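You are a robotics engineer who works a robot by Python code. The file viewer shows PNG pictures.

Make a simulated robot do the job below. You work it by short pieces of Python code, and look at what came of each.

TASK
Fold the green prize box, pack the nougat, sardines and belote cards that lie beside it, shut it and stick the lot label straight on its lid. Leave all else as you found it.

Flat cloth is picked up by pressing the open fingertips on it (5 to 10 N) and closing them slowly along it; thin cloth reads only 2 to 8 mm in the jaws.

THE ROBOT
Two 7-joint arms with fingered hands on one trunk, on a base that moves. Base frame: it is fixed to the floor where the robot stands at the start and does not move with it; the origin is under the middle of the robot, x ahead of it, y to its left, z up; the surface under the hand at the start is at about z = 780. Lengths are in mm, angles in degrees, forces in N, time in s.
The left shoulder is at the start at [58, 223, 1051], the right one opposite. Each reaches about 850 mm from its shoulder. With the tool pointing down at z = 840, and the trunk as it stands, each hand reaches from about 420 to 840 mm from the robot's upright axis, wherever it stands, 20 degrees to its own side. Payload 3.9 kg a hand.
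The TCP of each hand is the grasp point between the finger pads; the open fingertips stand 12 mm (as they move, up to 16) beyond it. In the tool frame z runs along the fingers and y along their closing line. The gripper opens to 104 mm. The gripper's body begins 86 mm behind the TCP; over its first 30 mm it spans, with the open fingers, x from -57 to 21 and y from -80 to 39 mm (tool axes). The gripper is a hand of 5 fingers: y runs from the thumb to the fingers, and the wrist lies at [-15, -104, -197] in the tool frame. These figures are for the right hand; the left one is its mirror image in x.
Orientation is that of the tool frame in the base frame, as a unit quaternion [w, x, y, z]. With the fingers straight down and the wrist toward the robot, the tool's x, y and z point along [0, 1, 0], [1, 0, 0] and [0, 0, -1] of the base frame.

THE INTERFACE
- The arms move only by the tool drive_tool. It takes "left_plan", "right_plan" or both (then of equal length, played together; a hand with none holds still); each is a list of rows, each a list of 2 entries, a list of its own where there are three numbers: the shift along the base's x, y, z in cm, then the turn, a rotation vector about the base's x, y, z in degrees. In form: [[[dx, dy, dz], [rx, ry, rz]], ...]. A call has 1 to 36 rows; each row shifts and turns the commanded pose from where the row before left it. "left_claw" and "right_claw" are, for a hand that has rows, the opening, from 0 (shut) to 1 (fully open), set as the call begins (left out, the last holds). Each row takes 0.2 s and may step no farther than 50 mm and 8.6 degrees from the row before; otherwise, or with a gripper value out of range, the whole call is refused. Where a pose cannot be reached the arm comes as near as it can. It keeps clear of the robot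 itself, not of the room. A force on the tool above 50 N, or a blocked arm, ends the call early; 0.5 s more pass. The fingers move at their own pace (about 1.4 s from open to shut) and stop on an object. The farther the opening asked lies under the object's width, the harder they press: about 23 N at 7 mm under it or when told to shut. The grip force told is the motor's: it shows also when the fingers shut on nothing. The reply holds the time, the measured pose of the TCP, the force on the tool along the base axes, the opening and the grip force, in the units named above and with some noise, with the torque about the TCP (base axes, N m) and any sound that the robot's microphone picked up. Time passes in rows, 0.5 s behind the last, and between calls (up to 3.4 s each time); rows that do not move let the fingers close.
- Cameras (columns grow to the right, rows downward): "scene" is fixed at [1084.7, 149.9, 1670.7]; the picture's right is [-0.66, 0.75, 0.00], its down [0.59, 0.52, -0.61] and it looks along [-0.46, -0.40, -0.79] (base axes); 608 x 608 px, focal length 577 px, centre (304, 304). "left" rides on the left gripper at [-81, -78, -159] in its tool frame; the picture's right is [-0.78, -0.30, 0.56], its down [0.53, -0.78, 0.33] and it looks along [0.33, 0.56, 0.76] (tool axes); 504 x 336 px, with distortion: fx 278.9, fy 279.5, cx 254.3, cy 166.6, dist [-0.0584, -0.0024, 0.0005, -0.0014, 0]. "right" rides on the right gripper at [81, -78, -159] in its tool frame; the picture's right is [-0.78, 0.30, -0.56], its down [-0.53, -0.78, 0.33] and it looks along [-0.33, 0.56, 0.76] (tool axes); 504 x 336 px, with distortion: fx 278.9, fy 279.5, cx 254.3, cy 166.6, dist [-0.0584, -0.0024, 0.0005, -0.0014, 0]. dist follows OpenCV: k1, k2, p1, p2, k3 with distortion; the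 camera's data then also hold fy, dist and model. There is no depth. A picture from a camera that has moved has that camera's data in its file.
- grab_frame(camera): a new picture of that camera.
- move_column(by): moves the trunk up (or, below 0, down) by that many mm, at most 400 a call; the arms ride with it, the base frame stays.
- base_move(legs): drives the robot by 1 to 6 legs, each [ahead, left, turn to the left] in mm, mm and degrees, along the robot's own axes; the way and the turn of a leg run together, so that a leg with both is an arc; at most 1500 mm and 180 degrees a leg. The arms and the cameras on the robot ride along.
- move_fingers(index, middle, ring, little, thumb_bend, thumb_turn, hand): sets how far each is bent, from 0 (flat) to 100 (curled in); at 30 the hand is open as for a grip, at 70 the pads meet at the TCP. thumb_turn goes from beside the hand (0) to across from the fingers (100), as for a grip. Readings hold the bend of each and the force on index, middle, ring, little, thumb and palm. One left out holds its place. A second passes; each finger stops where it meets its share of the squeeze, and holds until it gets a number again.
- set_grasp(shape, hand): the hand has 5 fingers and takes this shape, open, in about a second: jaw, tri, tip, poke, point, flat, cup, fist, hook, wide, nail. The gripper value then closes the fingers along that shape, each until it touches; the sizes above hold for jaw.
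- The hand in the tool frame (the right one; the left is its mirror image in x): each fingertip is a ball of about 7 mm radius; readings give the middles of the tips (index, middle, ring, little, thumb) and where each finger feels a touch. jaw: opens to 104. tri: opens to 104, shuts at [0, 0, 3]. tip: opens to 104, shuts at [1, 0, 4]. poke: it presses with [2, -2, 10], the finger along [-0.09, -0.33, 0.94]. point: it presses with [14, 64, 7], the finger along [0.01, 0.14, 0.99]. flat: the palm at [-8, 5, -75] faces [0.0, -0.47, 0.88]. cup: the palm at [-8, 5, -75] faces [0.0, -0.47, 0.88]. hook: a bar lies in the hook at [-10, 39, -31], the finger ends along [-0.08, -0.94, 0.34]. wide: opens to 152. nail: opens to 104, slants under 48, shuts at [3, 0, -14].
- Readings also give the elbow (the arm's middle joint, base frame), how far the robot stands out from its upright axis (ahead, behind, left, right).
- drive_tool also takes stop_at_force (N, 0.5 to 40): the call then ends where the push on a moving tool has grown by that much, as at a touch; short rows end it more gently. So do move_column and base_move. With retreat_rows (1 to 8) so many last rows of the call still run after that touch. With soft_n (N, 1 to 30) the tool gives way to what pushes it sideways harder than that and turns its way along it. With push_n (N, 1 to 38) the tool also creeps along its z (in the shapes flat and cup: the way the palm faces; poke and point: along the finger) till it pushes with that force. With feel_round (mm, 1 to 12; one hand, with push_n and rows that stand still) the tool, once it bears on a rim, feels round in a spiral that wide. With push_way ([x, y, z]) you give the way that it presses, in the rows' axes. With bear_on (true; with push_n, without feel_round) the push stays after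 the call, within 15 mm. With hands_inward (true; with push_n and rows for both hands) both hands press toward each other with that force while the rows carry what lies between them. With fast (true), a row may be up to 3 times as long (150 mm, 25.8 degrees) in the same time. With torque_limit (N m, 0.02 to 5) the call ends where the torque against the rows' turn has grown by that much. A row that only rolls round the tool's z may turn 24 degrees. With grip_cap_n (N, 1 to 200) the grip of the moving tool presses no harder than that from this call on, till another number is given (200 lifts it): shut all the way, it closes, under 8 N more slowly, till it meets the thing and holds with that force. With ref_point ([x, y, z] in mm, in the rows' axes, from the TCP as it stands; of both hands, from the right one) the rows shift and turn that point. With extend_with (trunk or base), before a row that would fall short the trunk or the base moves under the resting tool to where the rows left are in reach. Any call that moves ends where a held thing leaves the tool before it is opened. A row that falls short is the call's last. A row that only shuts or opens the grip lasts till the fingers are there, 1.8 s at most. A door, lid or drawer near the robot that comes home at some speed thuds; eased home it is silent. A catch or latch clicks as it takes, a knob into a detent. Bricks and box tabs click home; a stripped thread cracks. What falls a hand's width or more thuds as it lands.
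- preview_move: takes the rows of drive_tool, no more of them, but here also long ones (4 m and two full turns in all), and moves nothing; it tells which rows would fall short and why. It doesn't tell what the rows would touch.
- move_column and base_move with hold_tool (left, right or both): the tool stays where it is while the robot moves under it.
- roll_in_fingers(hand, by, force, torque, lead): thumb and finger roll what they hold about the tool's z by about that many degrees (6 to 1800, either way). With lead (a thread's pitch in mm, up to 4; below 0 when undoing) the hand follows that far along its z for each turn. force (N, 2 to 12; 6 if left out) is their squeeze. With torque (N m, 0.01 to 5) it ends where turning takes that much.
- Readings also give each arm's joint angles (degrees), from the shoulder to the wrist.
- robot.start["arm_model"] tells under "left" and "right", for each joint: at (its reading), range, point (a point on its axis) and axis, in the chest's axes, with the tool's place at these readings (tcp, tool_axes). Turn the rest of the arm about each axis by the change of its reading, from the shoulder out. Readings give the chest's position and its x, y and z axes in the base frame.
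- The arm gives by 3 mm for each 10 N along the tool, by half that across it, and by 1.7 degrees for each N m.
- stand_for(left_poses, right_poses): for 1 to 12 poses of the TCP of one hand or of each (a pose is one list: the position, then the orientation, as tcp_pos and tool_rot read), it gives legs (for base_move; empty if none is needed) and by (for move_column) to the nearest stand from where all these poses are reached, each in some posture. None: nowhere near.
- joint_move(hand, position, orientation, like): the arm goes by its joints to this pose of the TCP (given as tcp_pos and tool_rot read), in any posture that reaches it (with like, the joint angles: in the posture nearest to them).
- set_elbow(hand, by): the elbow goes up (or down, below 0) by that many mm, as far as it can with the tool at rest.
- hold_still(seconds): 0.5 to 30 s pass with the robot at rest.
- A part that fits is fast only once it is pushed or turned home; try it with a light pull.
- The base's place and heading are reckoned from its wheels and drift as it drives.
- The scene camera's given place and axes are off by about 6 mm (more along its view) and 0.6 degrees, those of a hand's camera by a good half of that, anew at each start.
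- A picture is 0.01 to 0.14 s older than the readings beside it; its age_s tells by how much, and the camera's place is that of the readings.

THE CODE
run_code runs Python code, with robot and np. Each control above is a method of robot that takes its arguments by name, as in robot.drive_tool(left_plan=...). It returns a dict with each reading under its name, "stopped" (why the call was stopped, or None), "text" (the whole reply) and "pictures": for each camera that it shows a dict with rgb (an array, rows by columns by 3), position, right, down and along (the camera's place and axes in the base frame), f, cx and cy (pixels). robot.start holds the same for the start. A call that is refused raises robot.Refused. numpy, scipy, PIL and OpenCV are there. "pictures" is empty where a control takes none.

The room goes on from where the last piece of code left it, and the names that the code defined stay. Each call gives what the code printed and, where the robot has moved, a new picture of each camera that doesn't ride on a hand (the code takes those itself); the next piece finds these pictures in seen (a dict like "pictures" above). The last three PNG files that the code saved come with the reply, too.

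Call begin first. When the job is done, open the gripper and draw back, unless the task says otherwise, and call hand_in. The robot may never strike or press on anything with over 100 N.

Request:
begin()

```text
The code runs in /workdir/runs/start0.
time_s: 0.0
left_tcp_pos: [493.7, -97.6, 1063.8]
left_tool_rot: [-0.001, 0.707, 0.707, 0.001]
left_wrist_force: [-0.1, 0.3, 0.4]
left_wrist_torque: [-0.02, 0.0, -0.01]
left_opening: 103.4
left_grip_force: 0.0
left_shape: jaw
left_bend: [30.0, 30.0, 30.0, 30.0, 30.0, 97.0]
left_finger forces: [0.1, 0.0, 0.1, 0.1, 0.0, 0.0]
left_fingertips: [[-5.3, 57.5, 2.9], [10.2, 58.9, 4.5], [28.5, 59.7, -0.5], [42.8, 57.0, -19.5], [-0.2, -59.5, 2.7]]
left_joint angles: [108.9, -3.7, -61.0, 83.8, 56.2, -113.7, 73.0]
left_elbow: [377.6, 185.5, 1115.3]
right_tcp_pos: [328.7, -372.1, 1004.9]
right_tool_rot: [-0.001, 0.707, 0.708, 0.001]
right_wrist_force: [-0.2, 0.0, 0.2]
right_wrist_torque: [0.02, 0.02, 0.01]
right_opening: 103.5
right_grip_force: 0.0
right_shape: jaw
right_bend: [30.0, 30.0, 30.0, 30.0, 30.0, 97.0]
right_finger forces: [0.1, 0.0, 0.0, 0.1, 0.1, 0.1]
right_fingertips: [[6.0, 58.1, 3.2], [-11.0, 59.7, 4.4], [-28.2, 58.7, 0.7], [-42.6, 57.1, -18.7], [-0.6, -58.9, 1.9]]
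right_joint angles: [50.6, 131.3, -24.1, 135.5, 112.0, -50.3, 26.8]
right_elbow: [-67.0, -475.2, 1219.1]
trunk travel left (down, up): [-175.0, 216.0]
robot x, y, heading: [-0.9, 0.4, -0.0]
stands out: [570.0, 424.0, 281.0, 555.0]
chest position: [17.9, -2.2, 1056.9]
chest axes: [[0.9859, 0.0004, -0.1672], [0.0, 1.0, 0.0022], [0.1672, -0.0021, 0.9859]]
at 0 s; pictures: scene
```

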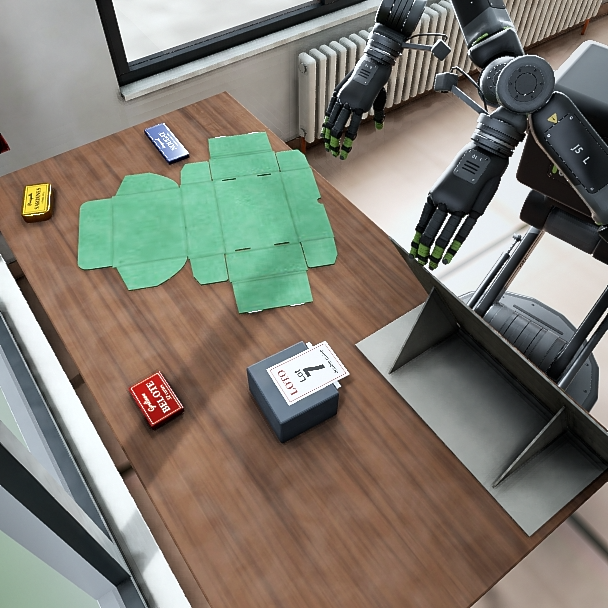

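```python
from PIL import Image
import cv2, json
print(robot.start.keys())
s=robot.start['pictures']['scene']
print({k:v for k,v in s.items() if k!='rgb'})
def save(p,name,scale=1,crop=None):
    im=p['rgb'] if isinstance(p,dict) else p
    if crop: im=im[crop[1]:crop[3],crop[0]:crop[2]]
    im=cv2.resize(np.ascontiguousarray(im),None,fx=scale,fy=scale,interpolation=cv2.INTER_CUBIC)
    Image.fromarray(im).save(name)
save(s,'s.png',4,(60,110,360,330))
L=robot.grab_frame(camera='left'); R=robot.grab_frame(camera='right')
print(L.keys()); print(L['text'])
save(L['pictures']['left'],'l.png',2); save(R['pictures']['right'],'r.png',2)
print(robot.start['arm_model'])
```

```text
dict_keys(['stopped', 'text', 'time_s', 'left_tcp_pos', 'left_tool_rot', 'left_wrist_force', 'left_wrist_torque', 'left_opening', 'left_grip_force', 'left_shape', 'left_bend', 'left_finger forces', 'left_fingertips', 'left_joint angles', 'left_elbow', 'right_tcp_pos', 'right_tool_rot', 'right_wrist_force', 'right_wrist_torque', 'right_opening', 'right_grip_force', 'right_shape', 'right_bend', 'right_finger forces', 'right_fingertips', 'right_joint angles', 'right_elbow', 'trunk travel left (down, up)', 'robot x, y, heading', 'stands out', 'chest position', 'chest axes', 'pictures', 'arm_model'])
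{'position': array([1084.7,  149.9, 1670.7]), 'right': array([-0.6601,  0.7511,  0.    ]), 'down': array([ 0.5937,  0.5218, -0.6126]), 'along': array([-0.4601, -0.4044, -0.7904]), 'f': 576.6, 'cx': 304.0, 'cy': 304.0, 'age_s': 0.118}
dict_keys(['stopped', 'text', 'taken', 'pictures'])
taken
{'left': {'at': [108.92, -3.74, -61.0, 83.78, 56.15, -113.73, 72.96], 'range': [[-66.0, 170.0], [-23.0, 147.0], [-147.0, 147.0], [2.0, 144.0], [-164.0, 164.0], [-115.0, 115.0], [-172.0, 172.0]], 'point': [[39.3, 155.8, 0.2], [39.3, 225.3, 0.0], [132.0, 218.9, 31.9], [344.2, 186.6, 115.1], [352.9, 102.7, 166.5], [330.7, -77.0, 264.0], [370.6, -77.1, 226.2]], 'axis': [[-0.0004, -1.0, 0.0021], [-0.3248, 0.0021, 0.9458], [-0.9437, 0.0649, -0.3242], [0.254, -0.4856, -0.8365], [0.1083, 0.8737, -0.4743], [-0.6568, -0.2953, -0.6939], [-0.7268, 0.0024, 0.6869]], 'slides': [False, False, False, False, False, False, False], 'tcp': [466.6, -92.6, 87.1], 'tool_axes': [[0.0001, 1.0, -0.0034], [0.986, 0.0004, 0.167], [0.167, -0.0033, -0.9859]]}, 'right': {'at': [50.62, 131.3, -24.13, 135.49, 111.98, -50.28, 26.81], 'range': [[-66.0, 170.0], [-23.0, 147.0], [-147.0, 147.0], [2.0, 144.0], [-164.0, 164.0], [-115.0, 115.0], [-172.0, 172.0]], 'point': [[39.1, -151.3, 0.8], [39.1, -220.8, 1.0], [-11.1, -294.5, 42.3], [-111.9, -471.9, 148.8], [-16.8, -452.8, 167.7], [175.7, -381.5, 179.9], [215.7, -381.7, 142.1]], 'axis': [[-0.0004, -1.0, 0.0021], [-0.6339, -0.0014, -0.7734], [-0.5107, -0.7502, 0.4199], [-0.2709, 0.604, 0.7495], [0.9362, 0.3465, 0.0592], [0.309, -0.8916, 0.3309], [0.7271, -0.0028, -0.6865]], 'slides': [False, False, False, False, False, False, False], 'tcp': [311.7, -367.2, 2.9], 'tool_axes': [[0.0007, 1.0, -0.0033], [0.9859, -0.0001, 0.1675], [0.1675, -0.0034, -0.9859]]}}
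at 0 s; pictures: s.png, l.png, r.png
```

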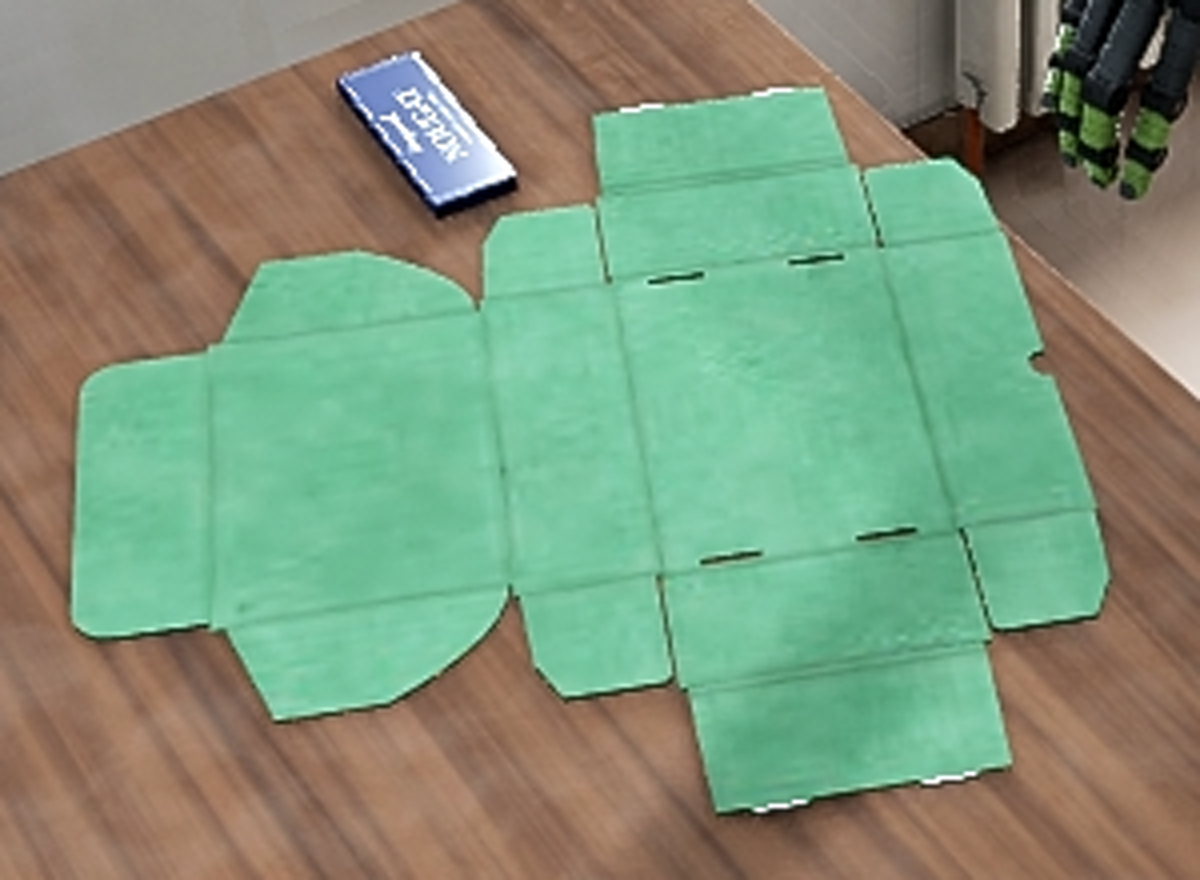

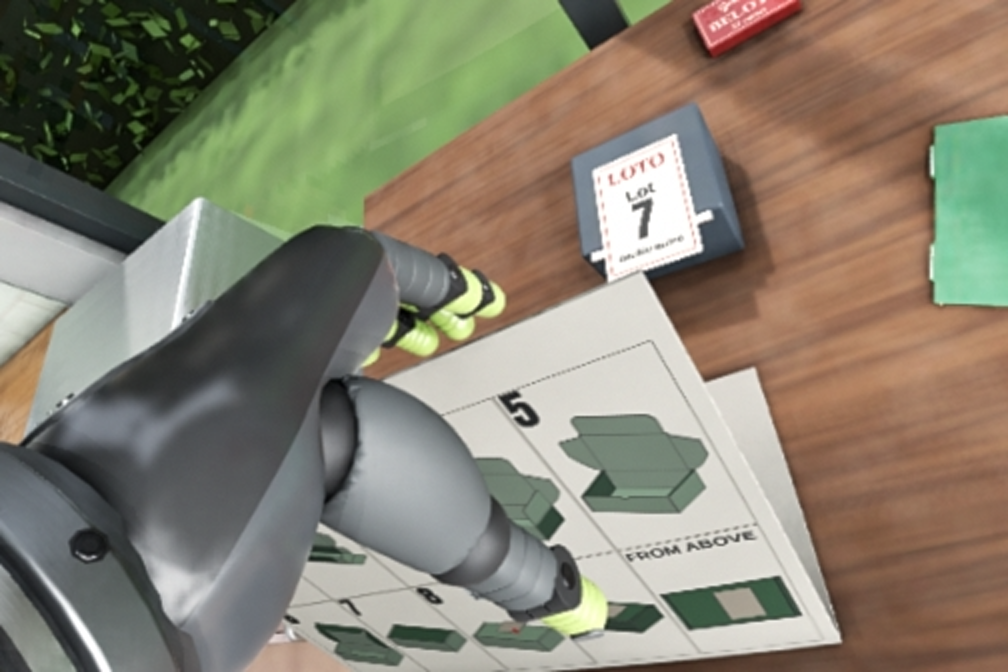

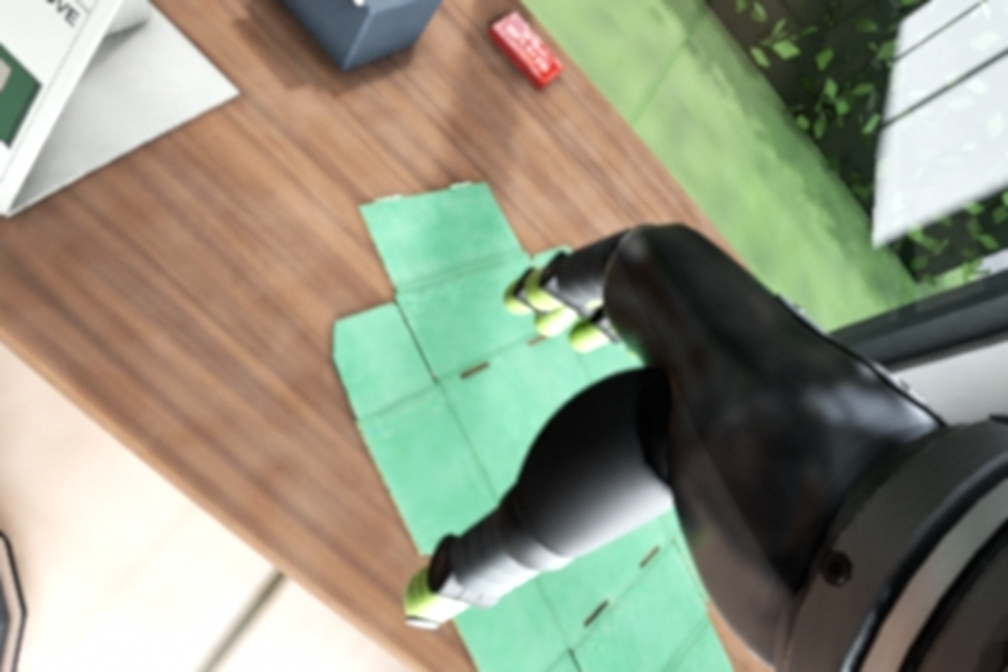

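```python
from scipy.spatial.transform import Rotation as Rot
np.set_printoptions(precision=1,suppress=True,linewidth=160)
DIST=np.array([-0.0584,-0.0024,0.0005,-0.0014,0])
def Kof(p):
    return np.array([[p['f'],0,p['cx']],[0,p.get('fy',p['f']),p['cy']],[0,0,1.]])
def ray(p,u,v):
    if 'dist' in p:
        x,y=cv2.undistortPoints(np.array([[[u,v]]],float),Kof(p),np.array(p['dist'],float))[0,0]
    else: x=(u-p['cx'])/p['f']; y=(v-p['cy'])/p['f']
    d=np.array(p['right'])*x+np.array(p['down'])*y+np.array(p['along'])
    return d/np.linalg.norm(d)
def px2z(p,u,v,z=780):
    d=ray(p,u,v); o=np.array(p['position']); return o+d*(z-o[2])/d[2]
def proj(p,P):
    P=np.atleast_2d(np.array(P,float))-np.array(p['position'])
    M=np.array([p['right'],p['down'],p['along']]); c=P@M.T
    x=c[:,0]/c[:,2]; y=c[:,1]/c[:,2]
    if 'dist' in p:
        k1,k2,p1,p2,k3=p['dist']; r2=x*x+y*y; r2c=np.minimum(r2,2.2); f=1+k1*r2c+k2*r2c**2
        x,y=x*f+2*p1*x*y+p2*(r2+2*x*x), y*f+p1*(r2+2*y*y)+2*p2*x*y
    uv=np.c_[x*p['f']+p['cx'], y*p.get('fy',p['f'])+p['cy']]
    uv[c[:,2]<1]=-1e4
    return uv
def ortho(p,x0,x1,y0,y1,z=780,sc=2,name=None,grid=50):
    # picture: up = +x, left = +y
    H=int((x1-x0)*sc); W=int((y1-y0)*sc)
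    X=x1-(np.arange(H)+.5)/sc; Y=y1-(np.arange(W)+.5)/sc
    XX,YY=np.meshgrid(X,Y,indexing='ij')
    uv=proj(p,np.c_[XX.ravel(),YY.ravel(),np.full(XX.size,z)]).astype(np.float32)
    im=cv2.remap(np.ascontiguousarray(p['rgb']),uv[:,0].reshape(H,W),uv[:,1].reshape(H,W),cv2.INTER_CUBIC)
    if grid:
        ov=im.copy()
        for x in range(int(np.ceil(x0/grid)*grid),int(x1),grid):
            r=int((x1-x)*sc); cv2.line(ov,(0,r),(W,r),(255,255,0),1); cv2.putText(im,str(x),(2,r-2),0,0.45,(255,255,0),1);cv2.putText(ov,str(x),(2,r-2),0,0.45,(255,255,0),1)
        for y in range(int(np.ceil(y0/grid)*grid),int(y1),grid):
            c=int((y1-y)*sc); cv2.line(ov,(c,0),(c,H),(255,255,0),1); cv2.putText(im,str(y),(c+2,12),0,0.45,(255,255,0),1);cv2.putText(ov,str(y),(c+2,12),0,0.45,(255,255,0),1)
        im=cv2.addWeighted(im,.7,ov,.3,0)
    if name: Image.fromarray(im).save(name)
    return im
S0=s
ortho(s,300,1100,-900,400,sc=1,name='o.png')
ortho(s,350,900,-800,-250,sc=2,name='o2.png')
print({k:v for k,v in L['pictures']['left'].items() if k!='rgb'})
for uv in [(356,345),(530,533),(424,303),(226,92),(0,177),(210,607)]: print(uv,px2z(s,*uv))
```

```text
{'position': array([ 415.8, -178.8, 1221.1]), 'right': array([-0.3, -0.8, -0.6]), 'down': array([-0.8,  0.5, -0.3]), 'along': array([ 0.6,  0.3, -0.8]), 'f': 278.9, 'cx': 254.3, 'cy': 166.6, 'fy': 279.5, 'dist': array([-0.1, -0. ,  0. , -0. ,  0. ]), 'model': 'radial', 'age_s': 0.109}
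(356, 345) [ 574.8 -170.   780. ]
(530, 533) [668.5 233.7 780. ]
(424, 303) [ 409.3 -131.1  780. ]
(226, 92) [ 156.3 -949.9  780. ]
(0, 177) [  754.7 -1093.9   780. ]
(210, 607) [1052.3  -52.4  780. ]
at 0 s; pictures: o.png, o2.png
```

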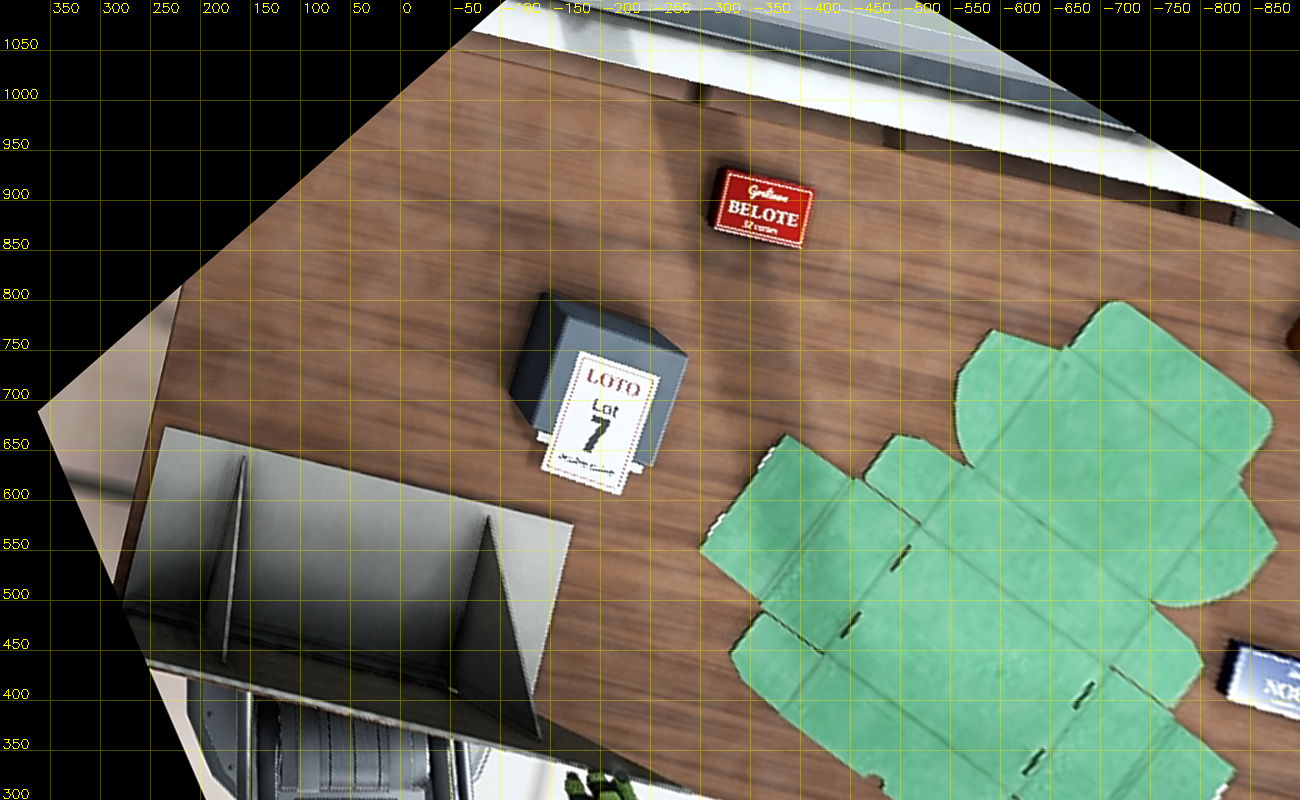

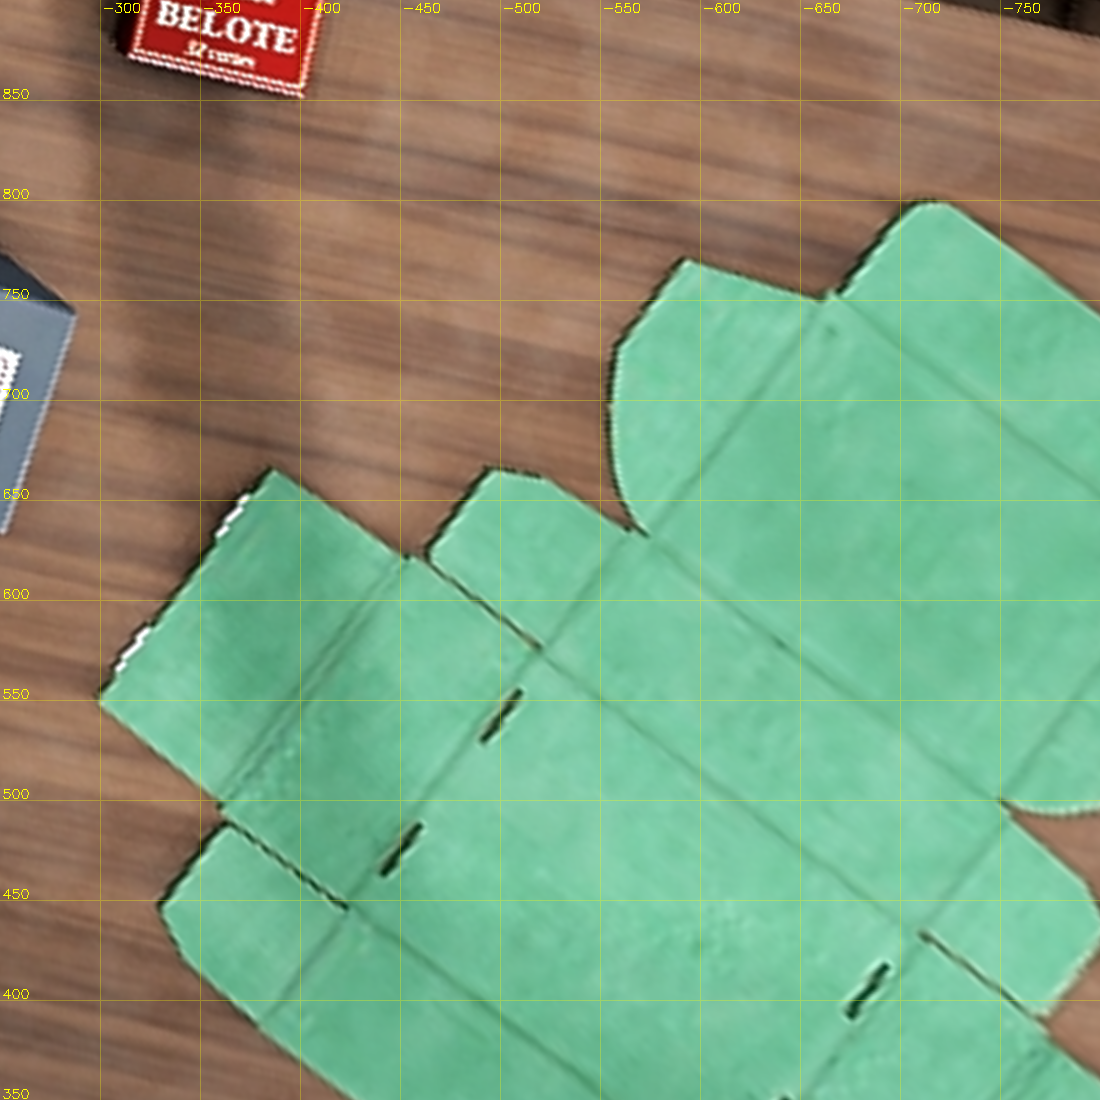

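```python
ortho(s,100,1100,-1150,350,sc=0.9,name='o.png',grid=100)
ortho(s,150,850,-1050,-250,sc=1.6,name='o2.png')
save(s,'s.png',2)
```

```text
at 0 s; pictures: o.png, o2.png, s.png
```

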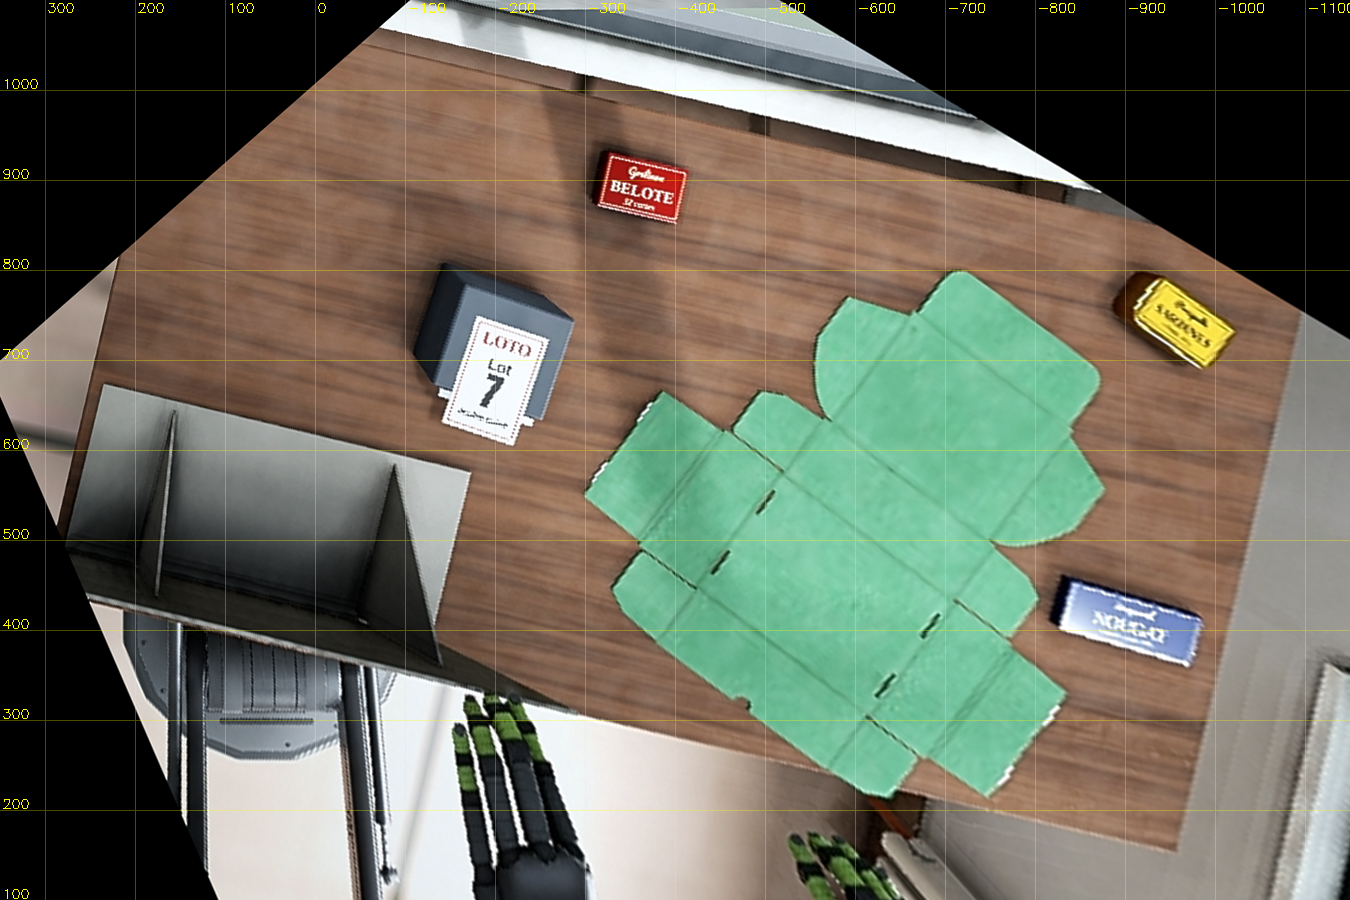

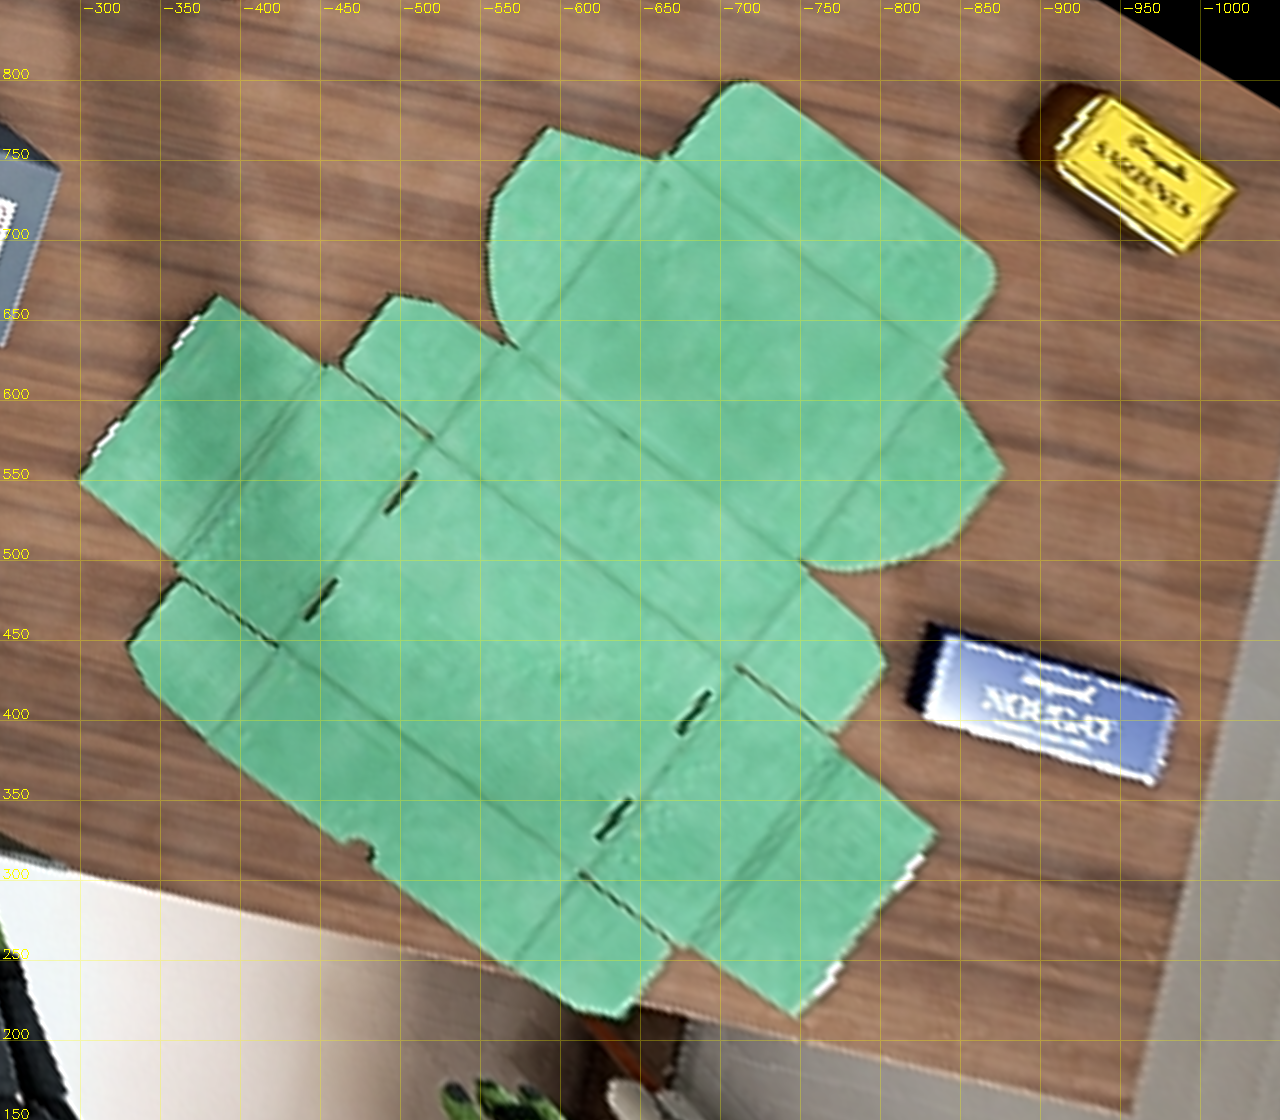

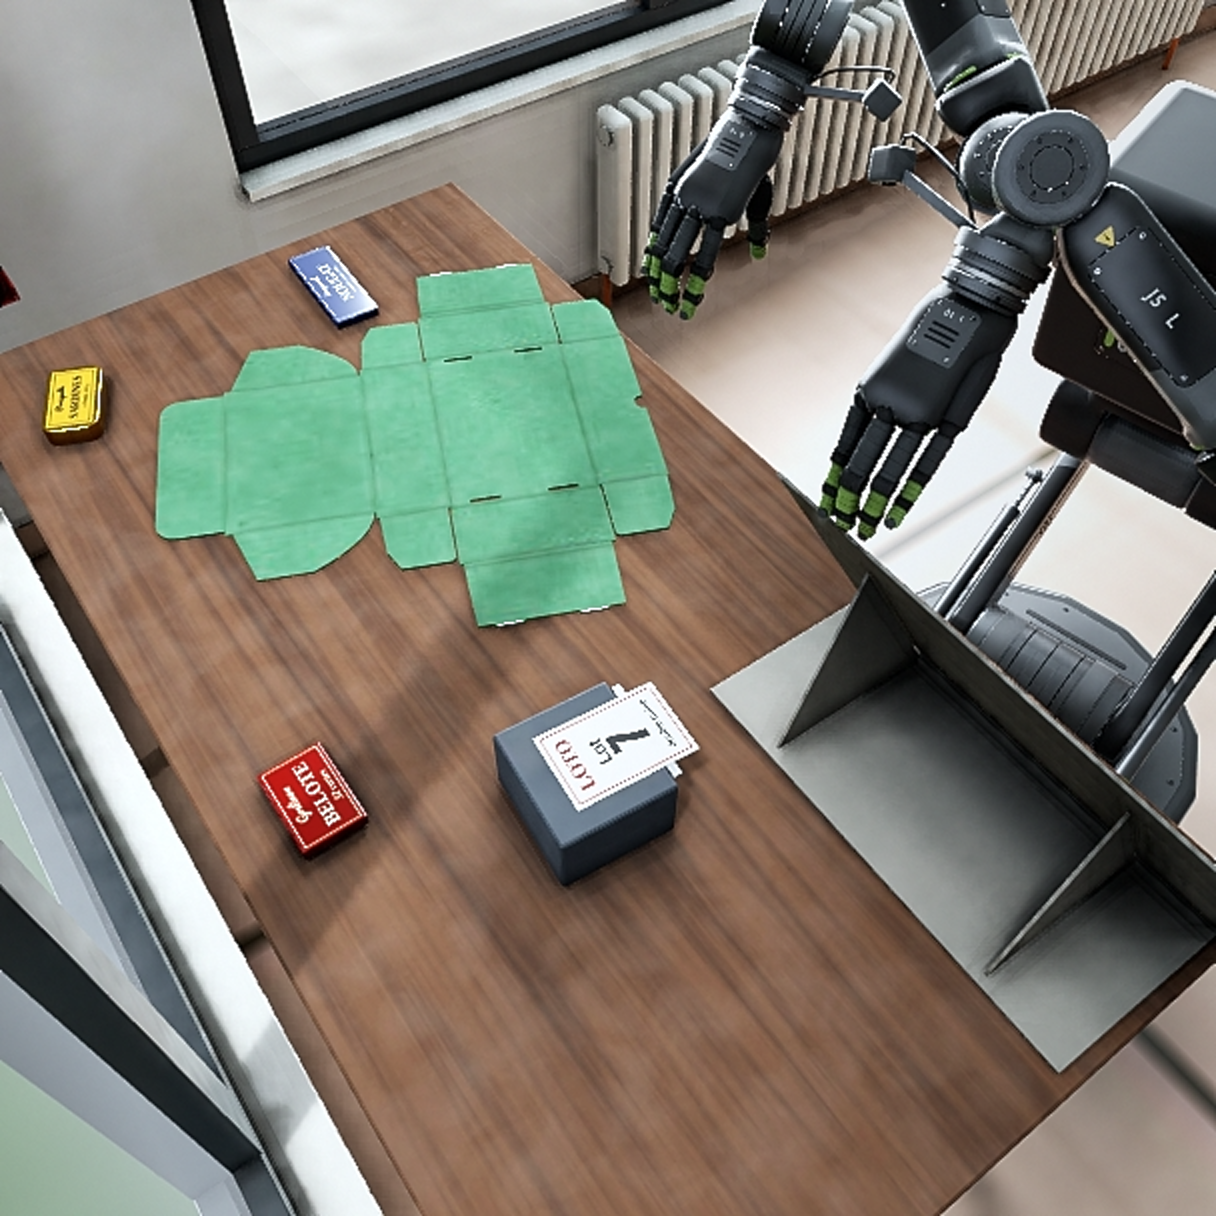

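```python
def tri(*obs):
    A=np.zeros((3,3)); b=np.zeros(3)
    for p,u,v in obs:
        d=ray(p,u,v); M=np.eye(3)-np.outer(d,d); A+=M; b+=M@np.array(p['position'])
    X=np.linalg.solve(A,b)
    res=[np.linalg.norm(np.cross(X-np.array(p['position']),ray(p,u,v))) for p,u,v in obs]
    return X,np.array(res)
Lp=L['pictures']['left']; Rp=R['pictures']['right']
print(tri((s,389.5,236.5),(Lp,320,136)))
print(tri((s,356,345),(Lp,377,184),(Rp,119,47)))
print(tri((s,424,303),(Lp,420,321),(Rp,2,107)))
print(tri((s,238.5,313),(Lp,467,63),(Rp,244,91)))
print(tri((s,312.5,302),(Lp,467,152),(Rp,180,103)))
ST=dict(robot.start)
def q2R(q): return Rot.from_quat([q[1],q[2],q[3],q[0]]).as_matrix()
def R2q(M):
    q=Rot.from_matrix(M).as_quat(); return [float(q[3]),float(q[0]),float(q[1]),float(q[2])]
def upd(r):
    global ST
    if 'left_tcp_pos' in r or 'right_tcp_pos' in r: ST.update({k:v for k,v in r.items()})
    return r
def pos(h): return np.array(ST[h+'_tcp_pos'],float)
def rot(h): return q2R(ST[h+'_tool_rot'])
def Rz(a): return Rot.from_euler('z',a,degrees=True).as_matrix()
def Rx(a): return Rot.from_euler('x',a,degrees=True).as_matrix()
def Ry(a): return Rot.from_euler('y',a,degrees=True).as_matrix()
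def Rv(v,a): v=np.array(v,float); return Rot.from_rotvec(v/np.linalg.norm(v)*np.radians(a)).as_matrix()
R0=np.array([[0,1,0],[1,0,0],[0,0,-1.]])
CAMT={}
for h,p in (('left',Lp),('right',Rp)):
    Rt=rot(h); CAMT[h]=(Rt.T@(p['position']-pos(h)), Rt.T@np.array([p['right'],p['down'],p['along']]).T)
    print(CAMT[h][0]); print(np.round(CAMT[h][1]*100))
import time
```

```text
(array([ 535.3, -159.7, 1041.6]), array([0.4, 0.4]))
(array([ 574.1, -168.1,  779.5]), array([2.1, 1.7, 3.5]))
(array([ 394. , -125.7,  772. ]), array([11.6,  6.2,  6.6]))
(array([ 667.3, -380.6,  782.3]), array([3.8, 0.2, 4. ]))
(array([ 550.6, -293.6,  779.9]), array([3. , 0.7, 3.4]))
[ -80.8  -77.9 -157.5]
[[-78.  53.  33.]
 [-30. -78.  55.]
 [ 56.  33.  76.]]
[  83.4  -78.9 -157.7]
[[-78. -53. -34.]
 [ 30. -78.  55.]
 [-56.  33.  76.]]
at 0 s; pictures: none, as the robot has not moved
```

```python
def rows_for(p0,Ra,wps,step=40,astep=7.5,ns=None):
    rows=[]; counts=[]
    for i,(p1,Rb) in enumerate(wps):
        p1=np.array(p1,float) if p1 is not None else p0
        Rb=Ra if Rb is None else Rb
        d=p1-p0; rv=np.degrees(Rot.from_matrix(Rb@Ra.T).as_rotvec())
        n=max(1,int(np.ceil(max(np.linalg.norm(d)/step,np.linalg.norm(rv)/astep)-1e-6)))
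        if ns is not None: n=ns[i]
        counts.append(n)
        rows+=[[(d/n/10).tolist(),(rv/n).tolist()] for _ in range(n)]
        p0,Ra=p1,Rb
    return rows,counts
Z=[[0,0,0],[0,0,0]]
def brief(r,hs=('left','right')):
    for h in hs:
        print(h,'p',pos(h),'F',ST[h+'_wrist_force'],'op',ST[h+'_opening'],'ff',ST[h+'_finger forces'])
    if r.get('stopped'): print('STOPPED:',r['stopped'])
    for l in r['text'].split('\n'):
        k=l.split(':')[0]
        if k not in KNOWN and l.strip(): print('  >>',l)
KNOWN=set(robot.start.keys())
def go(left=None,right=None,step=40,astep=7.5,quiet=False,tail=0,**kw):
    # left/right: (pos,R) or list of them
    W={}
    for h,w in (('left',left),('right',right)):
        if w is None: continue
        W[h]=w if isinstance(w,list) else [w]
    cs=[rows_for(pos(h),rot(h),W[h],step,astep)[1] for h in W]
    ns=np.max(cs,axis=0).tolist()
    P={h:rows_for(pos(h),rot(h),W[h],step,astep,ns)[0]+[Z]*tail for h in W}
    n=len(list(P.values())[0])
    for i in range(0,n,36):
        r=upd(robot.drive_tool(**{h+'_plan':P[h][i:i+36] for h in P},**kw))
        if r['stopped']: break
    if not quiet or r['stopped']: brief(r,list(W))
    for h in W:
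        tp=W[h][-1][0]; tR=W[h][-1][1]
        e=np.linalg.norm(pos(h)-tp) if tp is not None else 0
        ea=np.degrees(Rot.from_matrix(rot(h)@tR.T).magnitude()) if tR is not None else 0
        if (e>3 or ea>2): print('  off target',h,pos(h)-tp if tp is not None else '',round(ea,1))
    return r
def prev(h,w):
    w=w if isinstance(w,list) else [w]
    rows,_=rows_for(pos(h),rot(h),w,1e4,170)
    r=robot.preview_move(**{h+'_plan':rows}); print(r['text']); return r
def cam(c,name=None,scale=2,crop=None):
    p=robot.grab_frame(camera=c)['pictures'][c]
    if name: save(p,name,scale,crop)
    return p
def campose(h,c,target,roll=0,up=(0,0,1)):
    a=np.array(target,float)-c; a/=np.linalg.norm(a)
    r_=np.cross(a,up); r_/=np.linalg.norm(r_); d=np.cross(a,r_)
    C=Rv(a,roll)@np.array([r_,d,a]).T
    Rt=C@CAMT[h][1].T
    u,_,vt=np.linalg.svd(Rt); Rt=u@vt
    return np.array(c,float)-Rt@CAMT[h][0],Rt
r=upd(robot.base_move(legs=[[-250,0,0]])); brief(r); print(ST['robot x, y, heading'])
cam('left','l.png'); 
p,Rr=campose('left',np.array([200,130,1120.]),(540,130,850))
print(p); print(Rr*100); prev('left',(p,Rr))
```

```text
left p [ 244.4  -96.6 1062.8] F [0.7, -0.2, -0.1] op 103.4 ff [0.0, 0.1, 0.0, 0.1, 0.1, 0.0]
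right p [  79.  -371.5 1006. ] F [-0.6, -0.5, -0.6] op 103.5 ff [0.0, 0.1, 0.1, 0.0, 0.0, 0.0]
[-250.4, -0.2, 0.4]
[327.3 128.3 974.4]
[[ -7.1  91.8  39. ]
 [ 77.7  29.6 -55.5]
 [-62.5  26.4 -73.4]]
every row is in reach
left fingertips at the last pose, as now bent (base frame): [[381.0, 140.0, 993.0], [381.0, 153.0, 981.0], [379.0, 169.0, 974.0], [368.0, 190.0, 978.0], [273.0, 111.0, 959.0]]
at 3 s; pictures: scene, l.png
```

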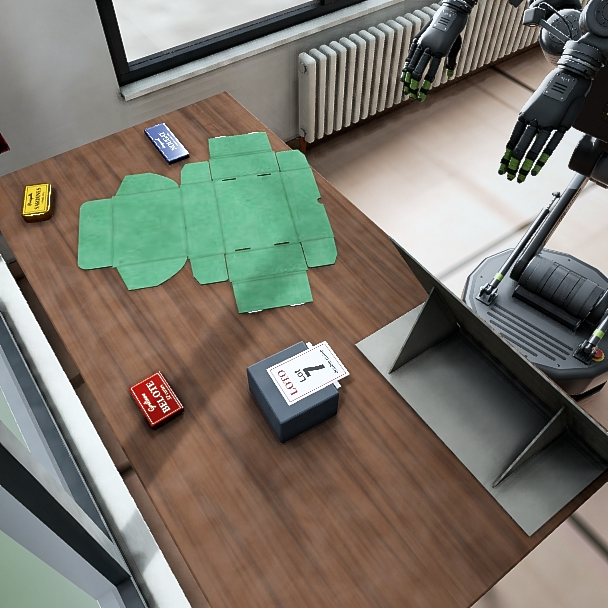

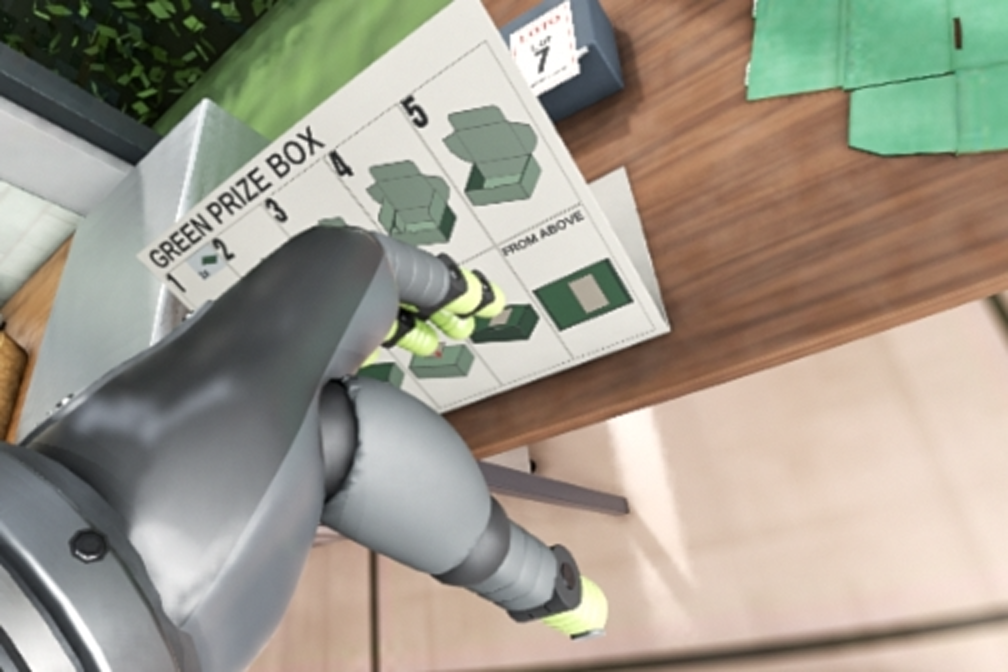

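```python
p,Rr=campose('left',np.array([240,200,1060.]),(540,330,860))
print(p); r=prev('left',(p,Rr))
go(left=(p,Rr))
b1=cam('left','l.png',3)
```

```text
[372.9 255.8 931. ]
every row is in reach
left fingertips at the last pose, as now bent (base frame): [[415.0, 288.0, 956.0], [412.0, 300.0, 945.0], [405.0, 314.0, 937.0], [385.0, 329.0, 939.0], [332.0, 220.0, 909.0]]
left p [370.7 254.7 931.6] F [-0.5, -0.3, 0.8] op 103.8 ff [0.0, 0.0, 0.0, 0.0, 0.1, 0.0]
  >> left joints allow a turn about the tool's z of: [350.0, -100.0]
at 6 s; pictures: scene, l.png
```

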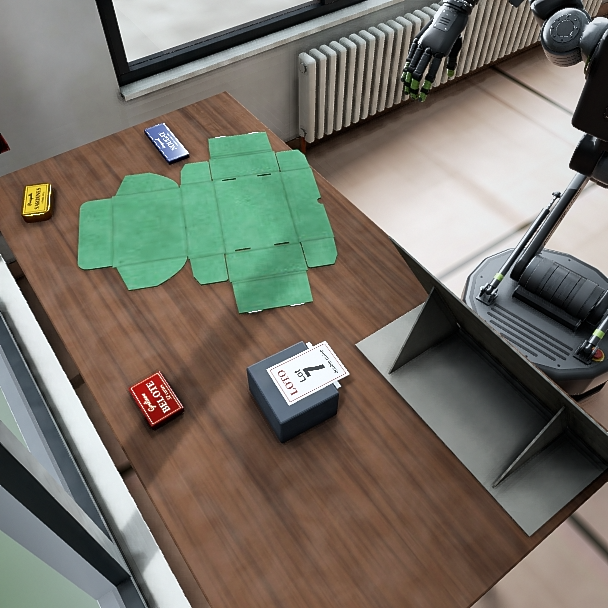

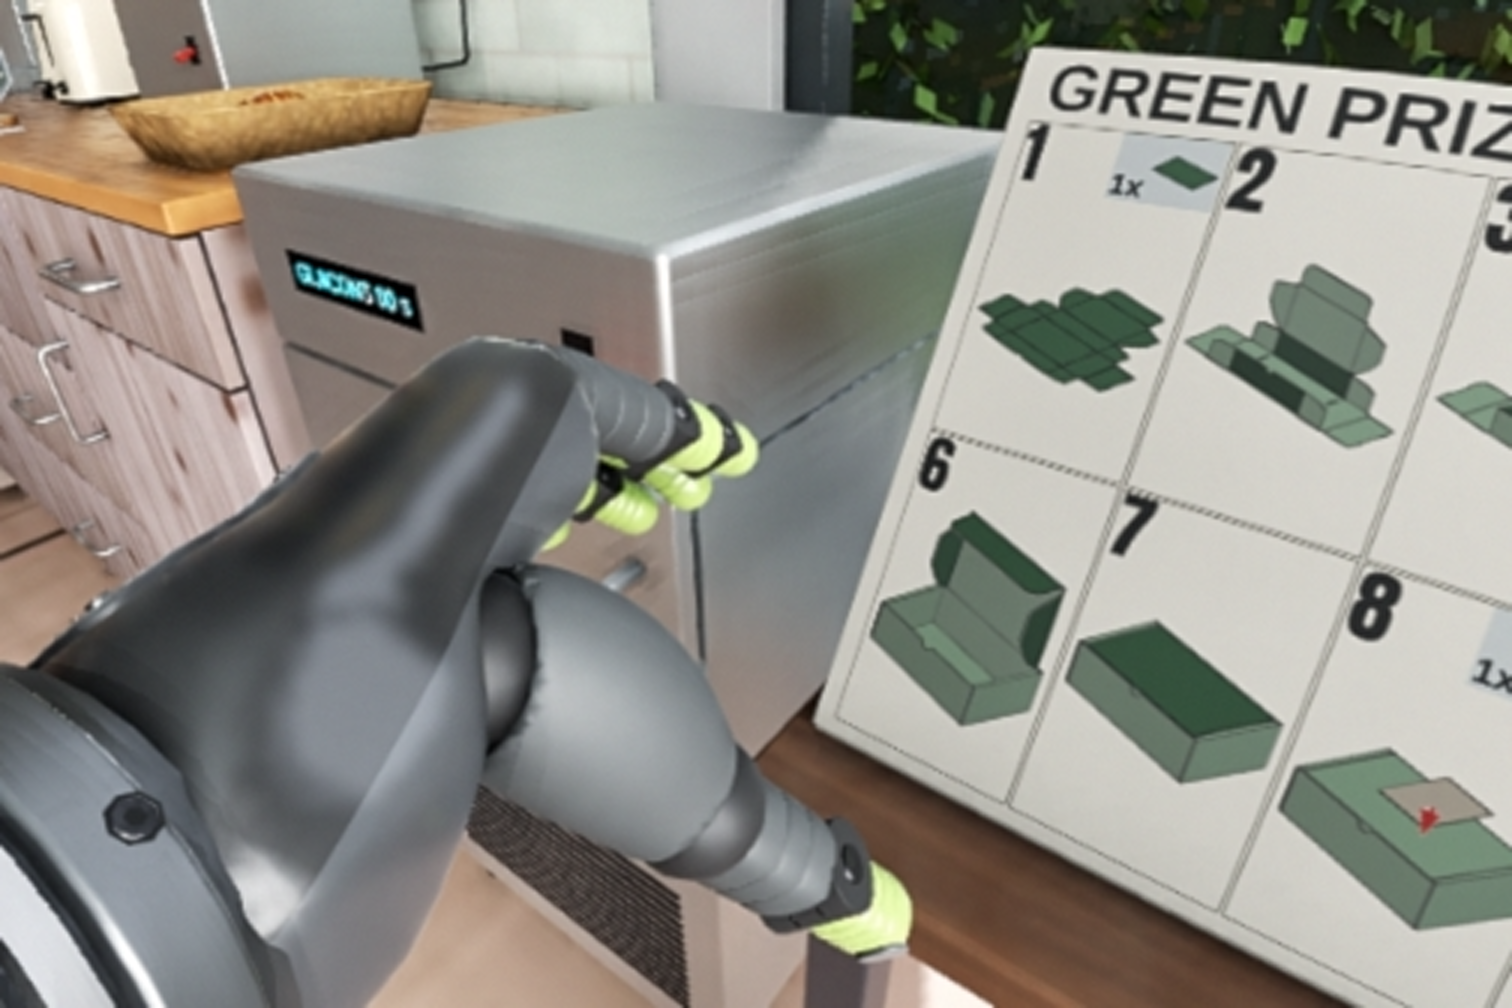

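```python
dv=np.array([-0.22,-0.975,0])
go(left=(pos('left')+dv*130,None)); b2=cam('left'); save(b2,'a.png',4,(250,0,504,336))
go(left=(pos('left')+dv*140,None)); b3=cam('left'); save(b3,'b.png',4,(250,0,504,336))
save(b1,'c.png',4,(250,0,504,336))
```

```text
left p [341.5 130.3 931.6] F [-0.3, 0.0, 0.6] op 103.8 ff [0.0, 0.0, 0.0, 0.0, 0.1, 0.0]
  >> left joints allow a turn about the tool's z of: [360.0, -70.0]
left p [313.2  -5.4 930.9] F [0.9, -0.7, -1.2] op 103.8 ff [0.0, 0.1, 0.0, 0.0, 0.0, 0.1]
  >> left joints allow a turn about the tool's z of: [310.0, -20.0]
at 8 s; pictures: scene, a.png, b.png, c.png
```

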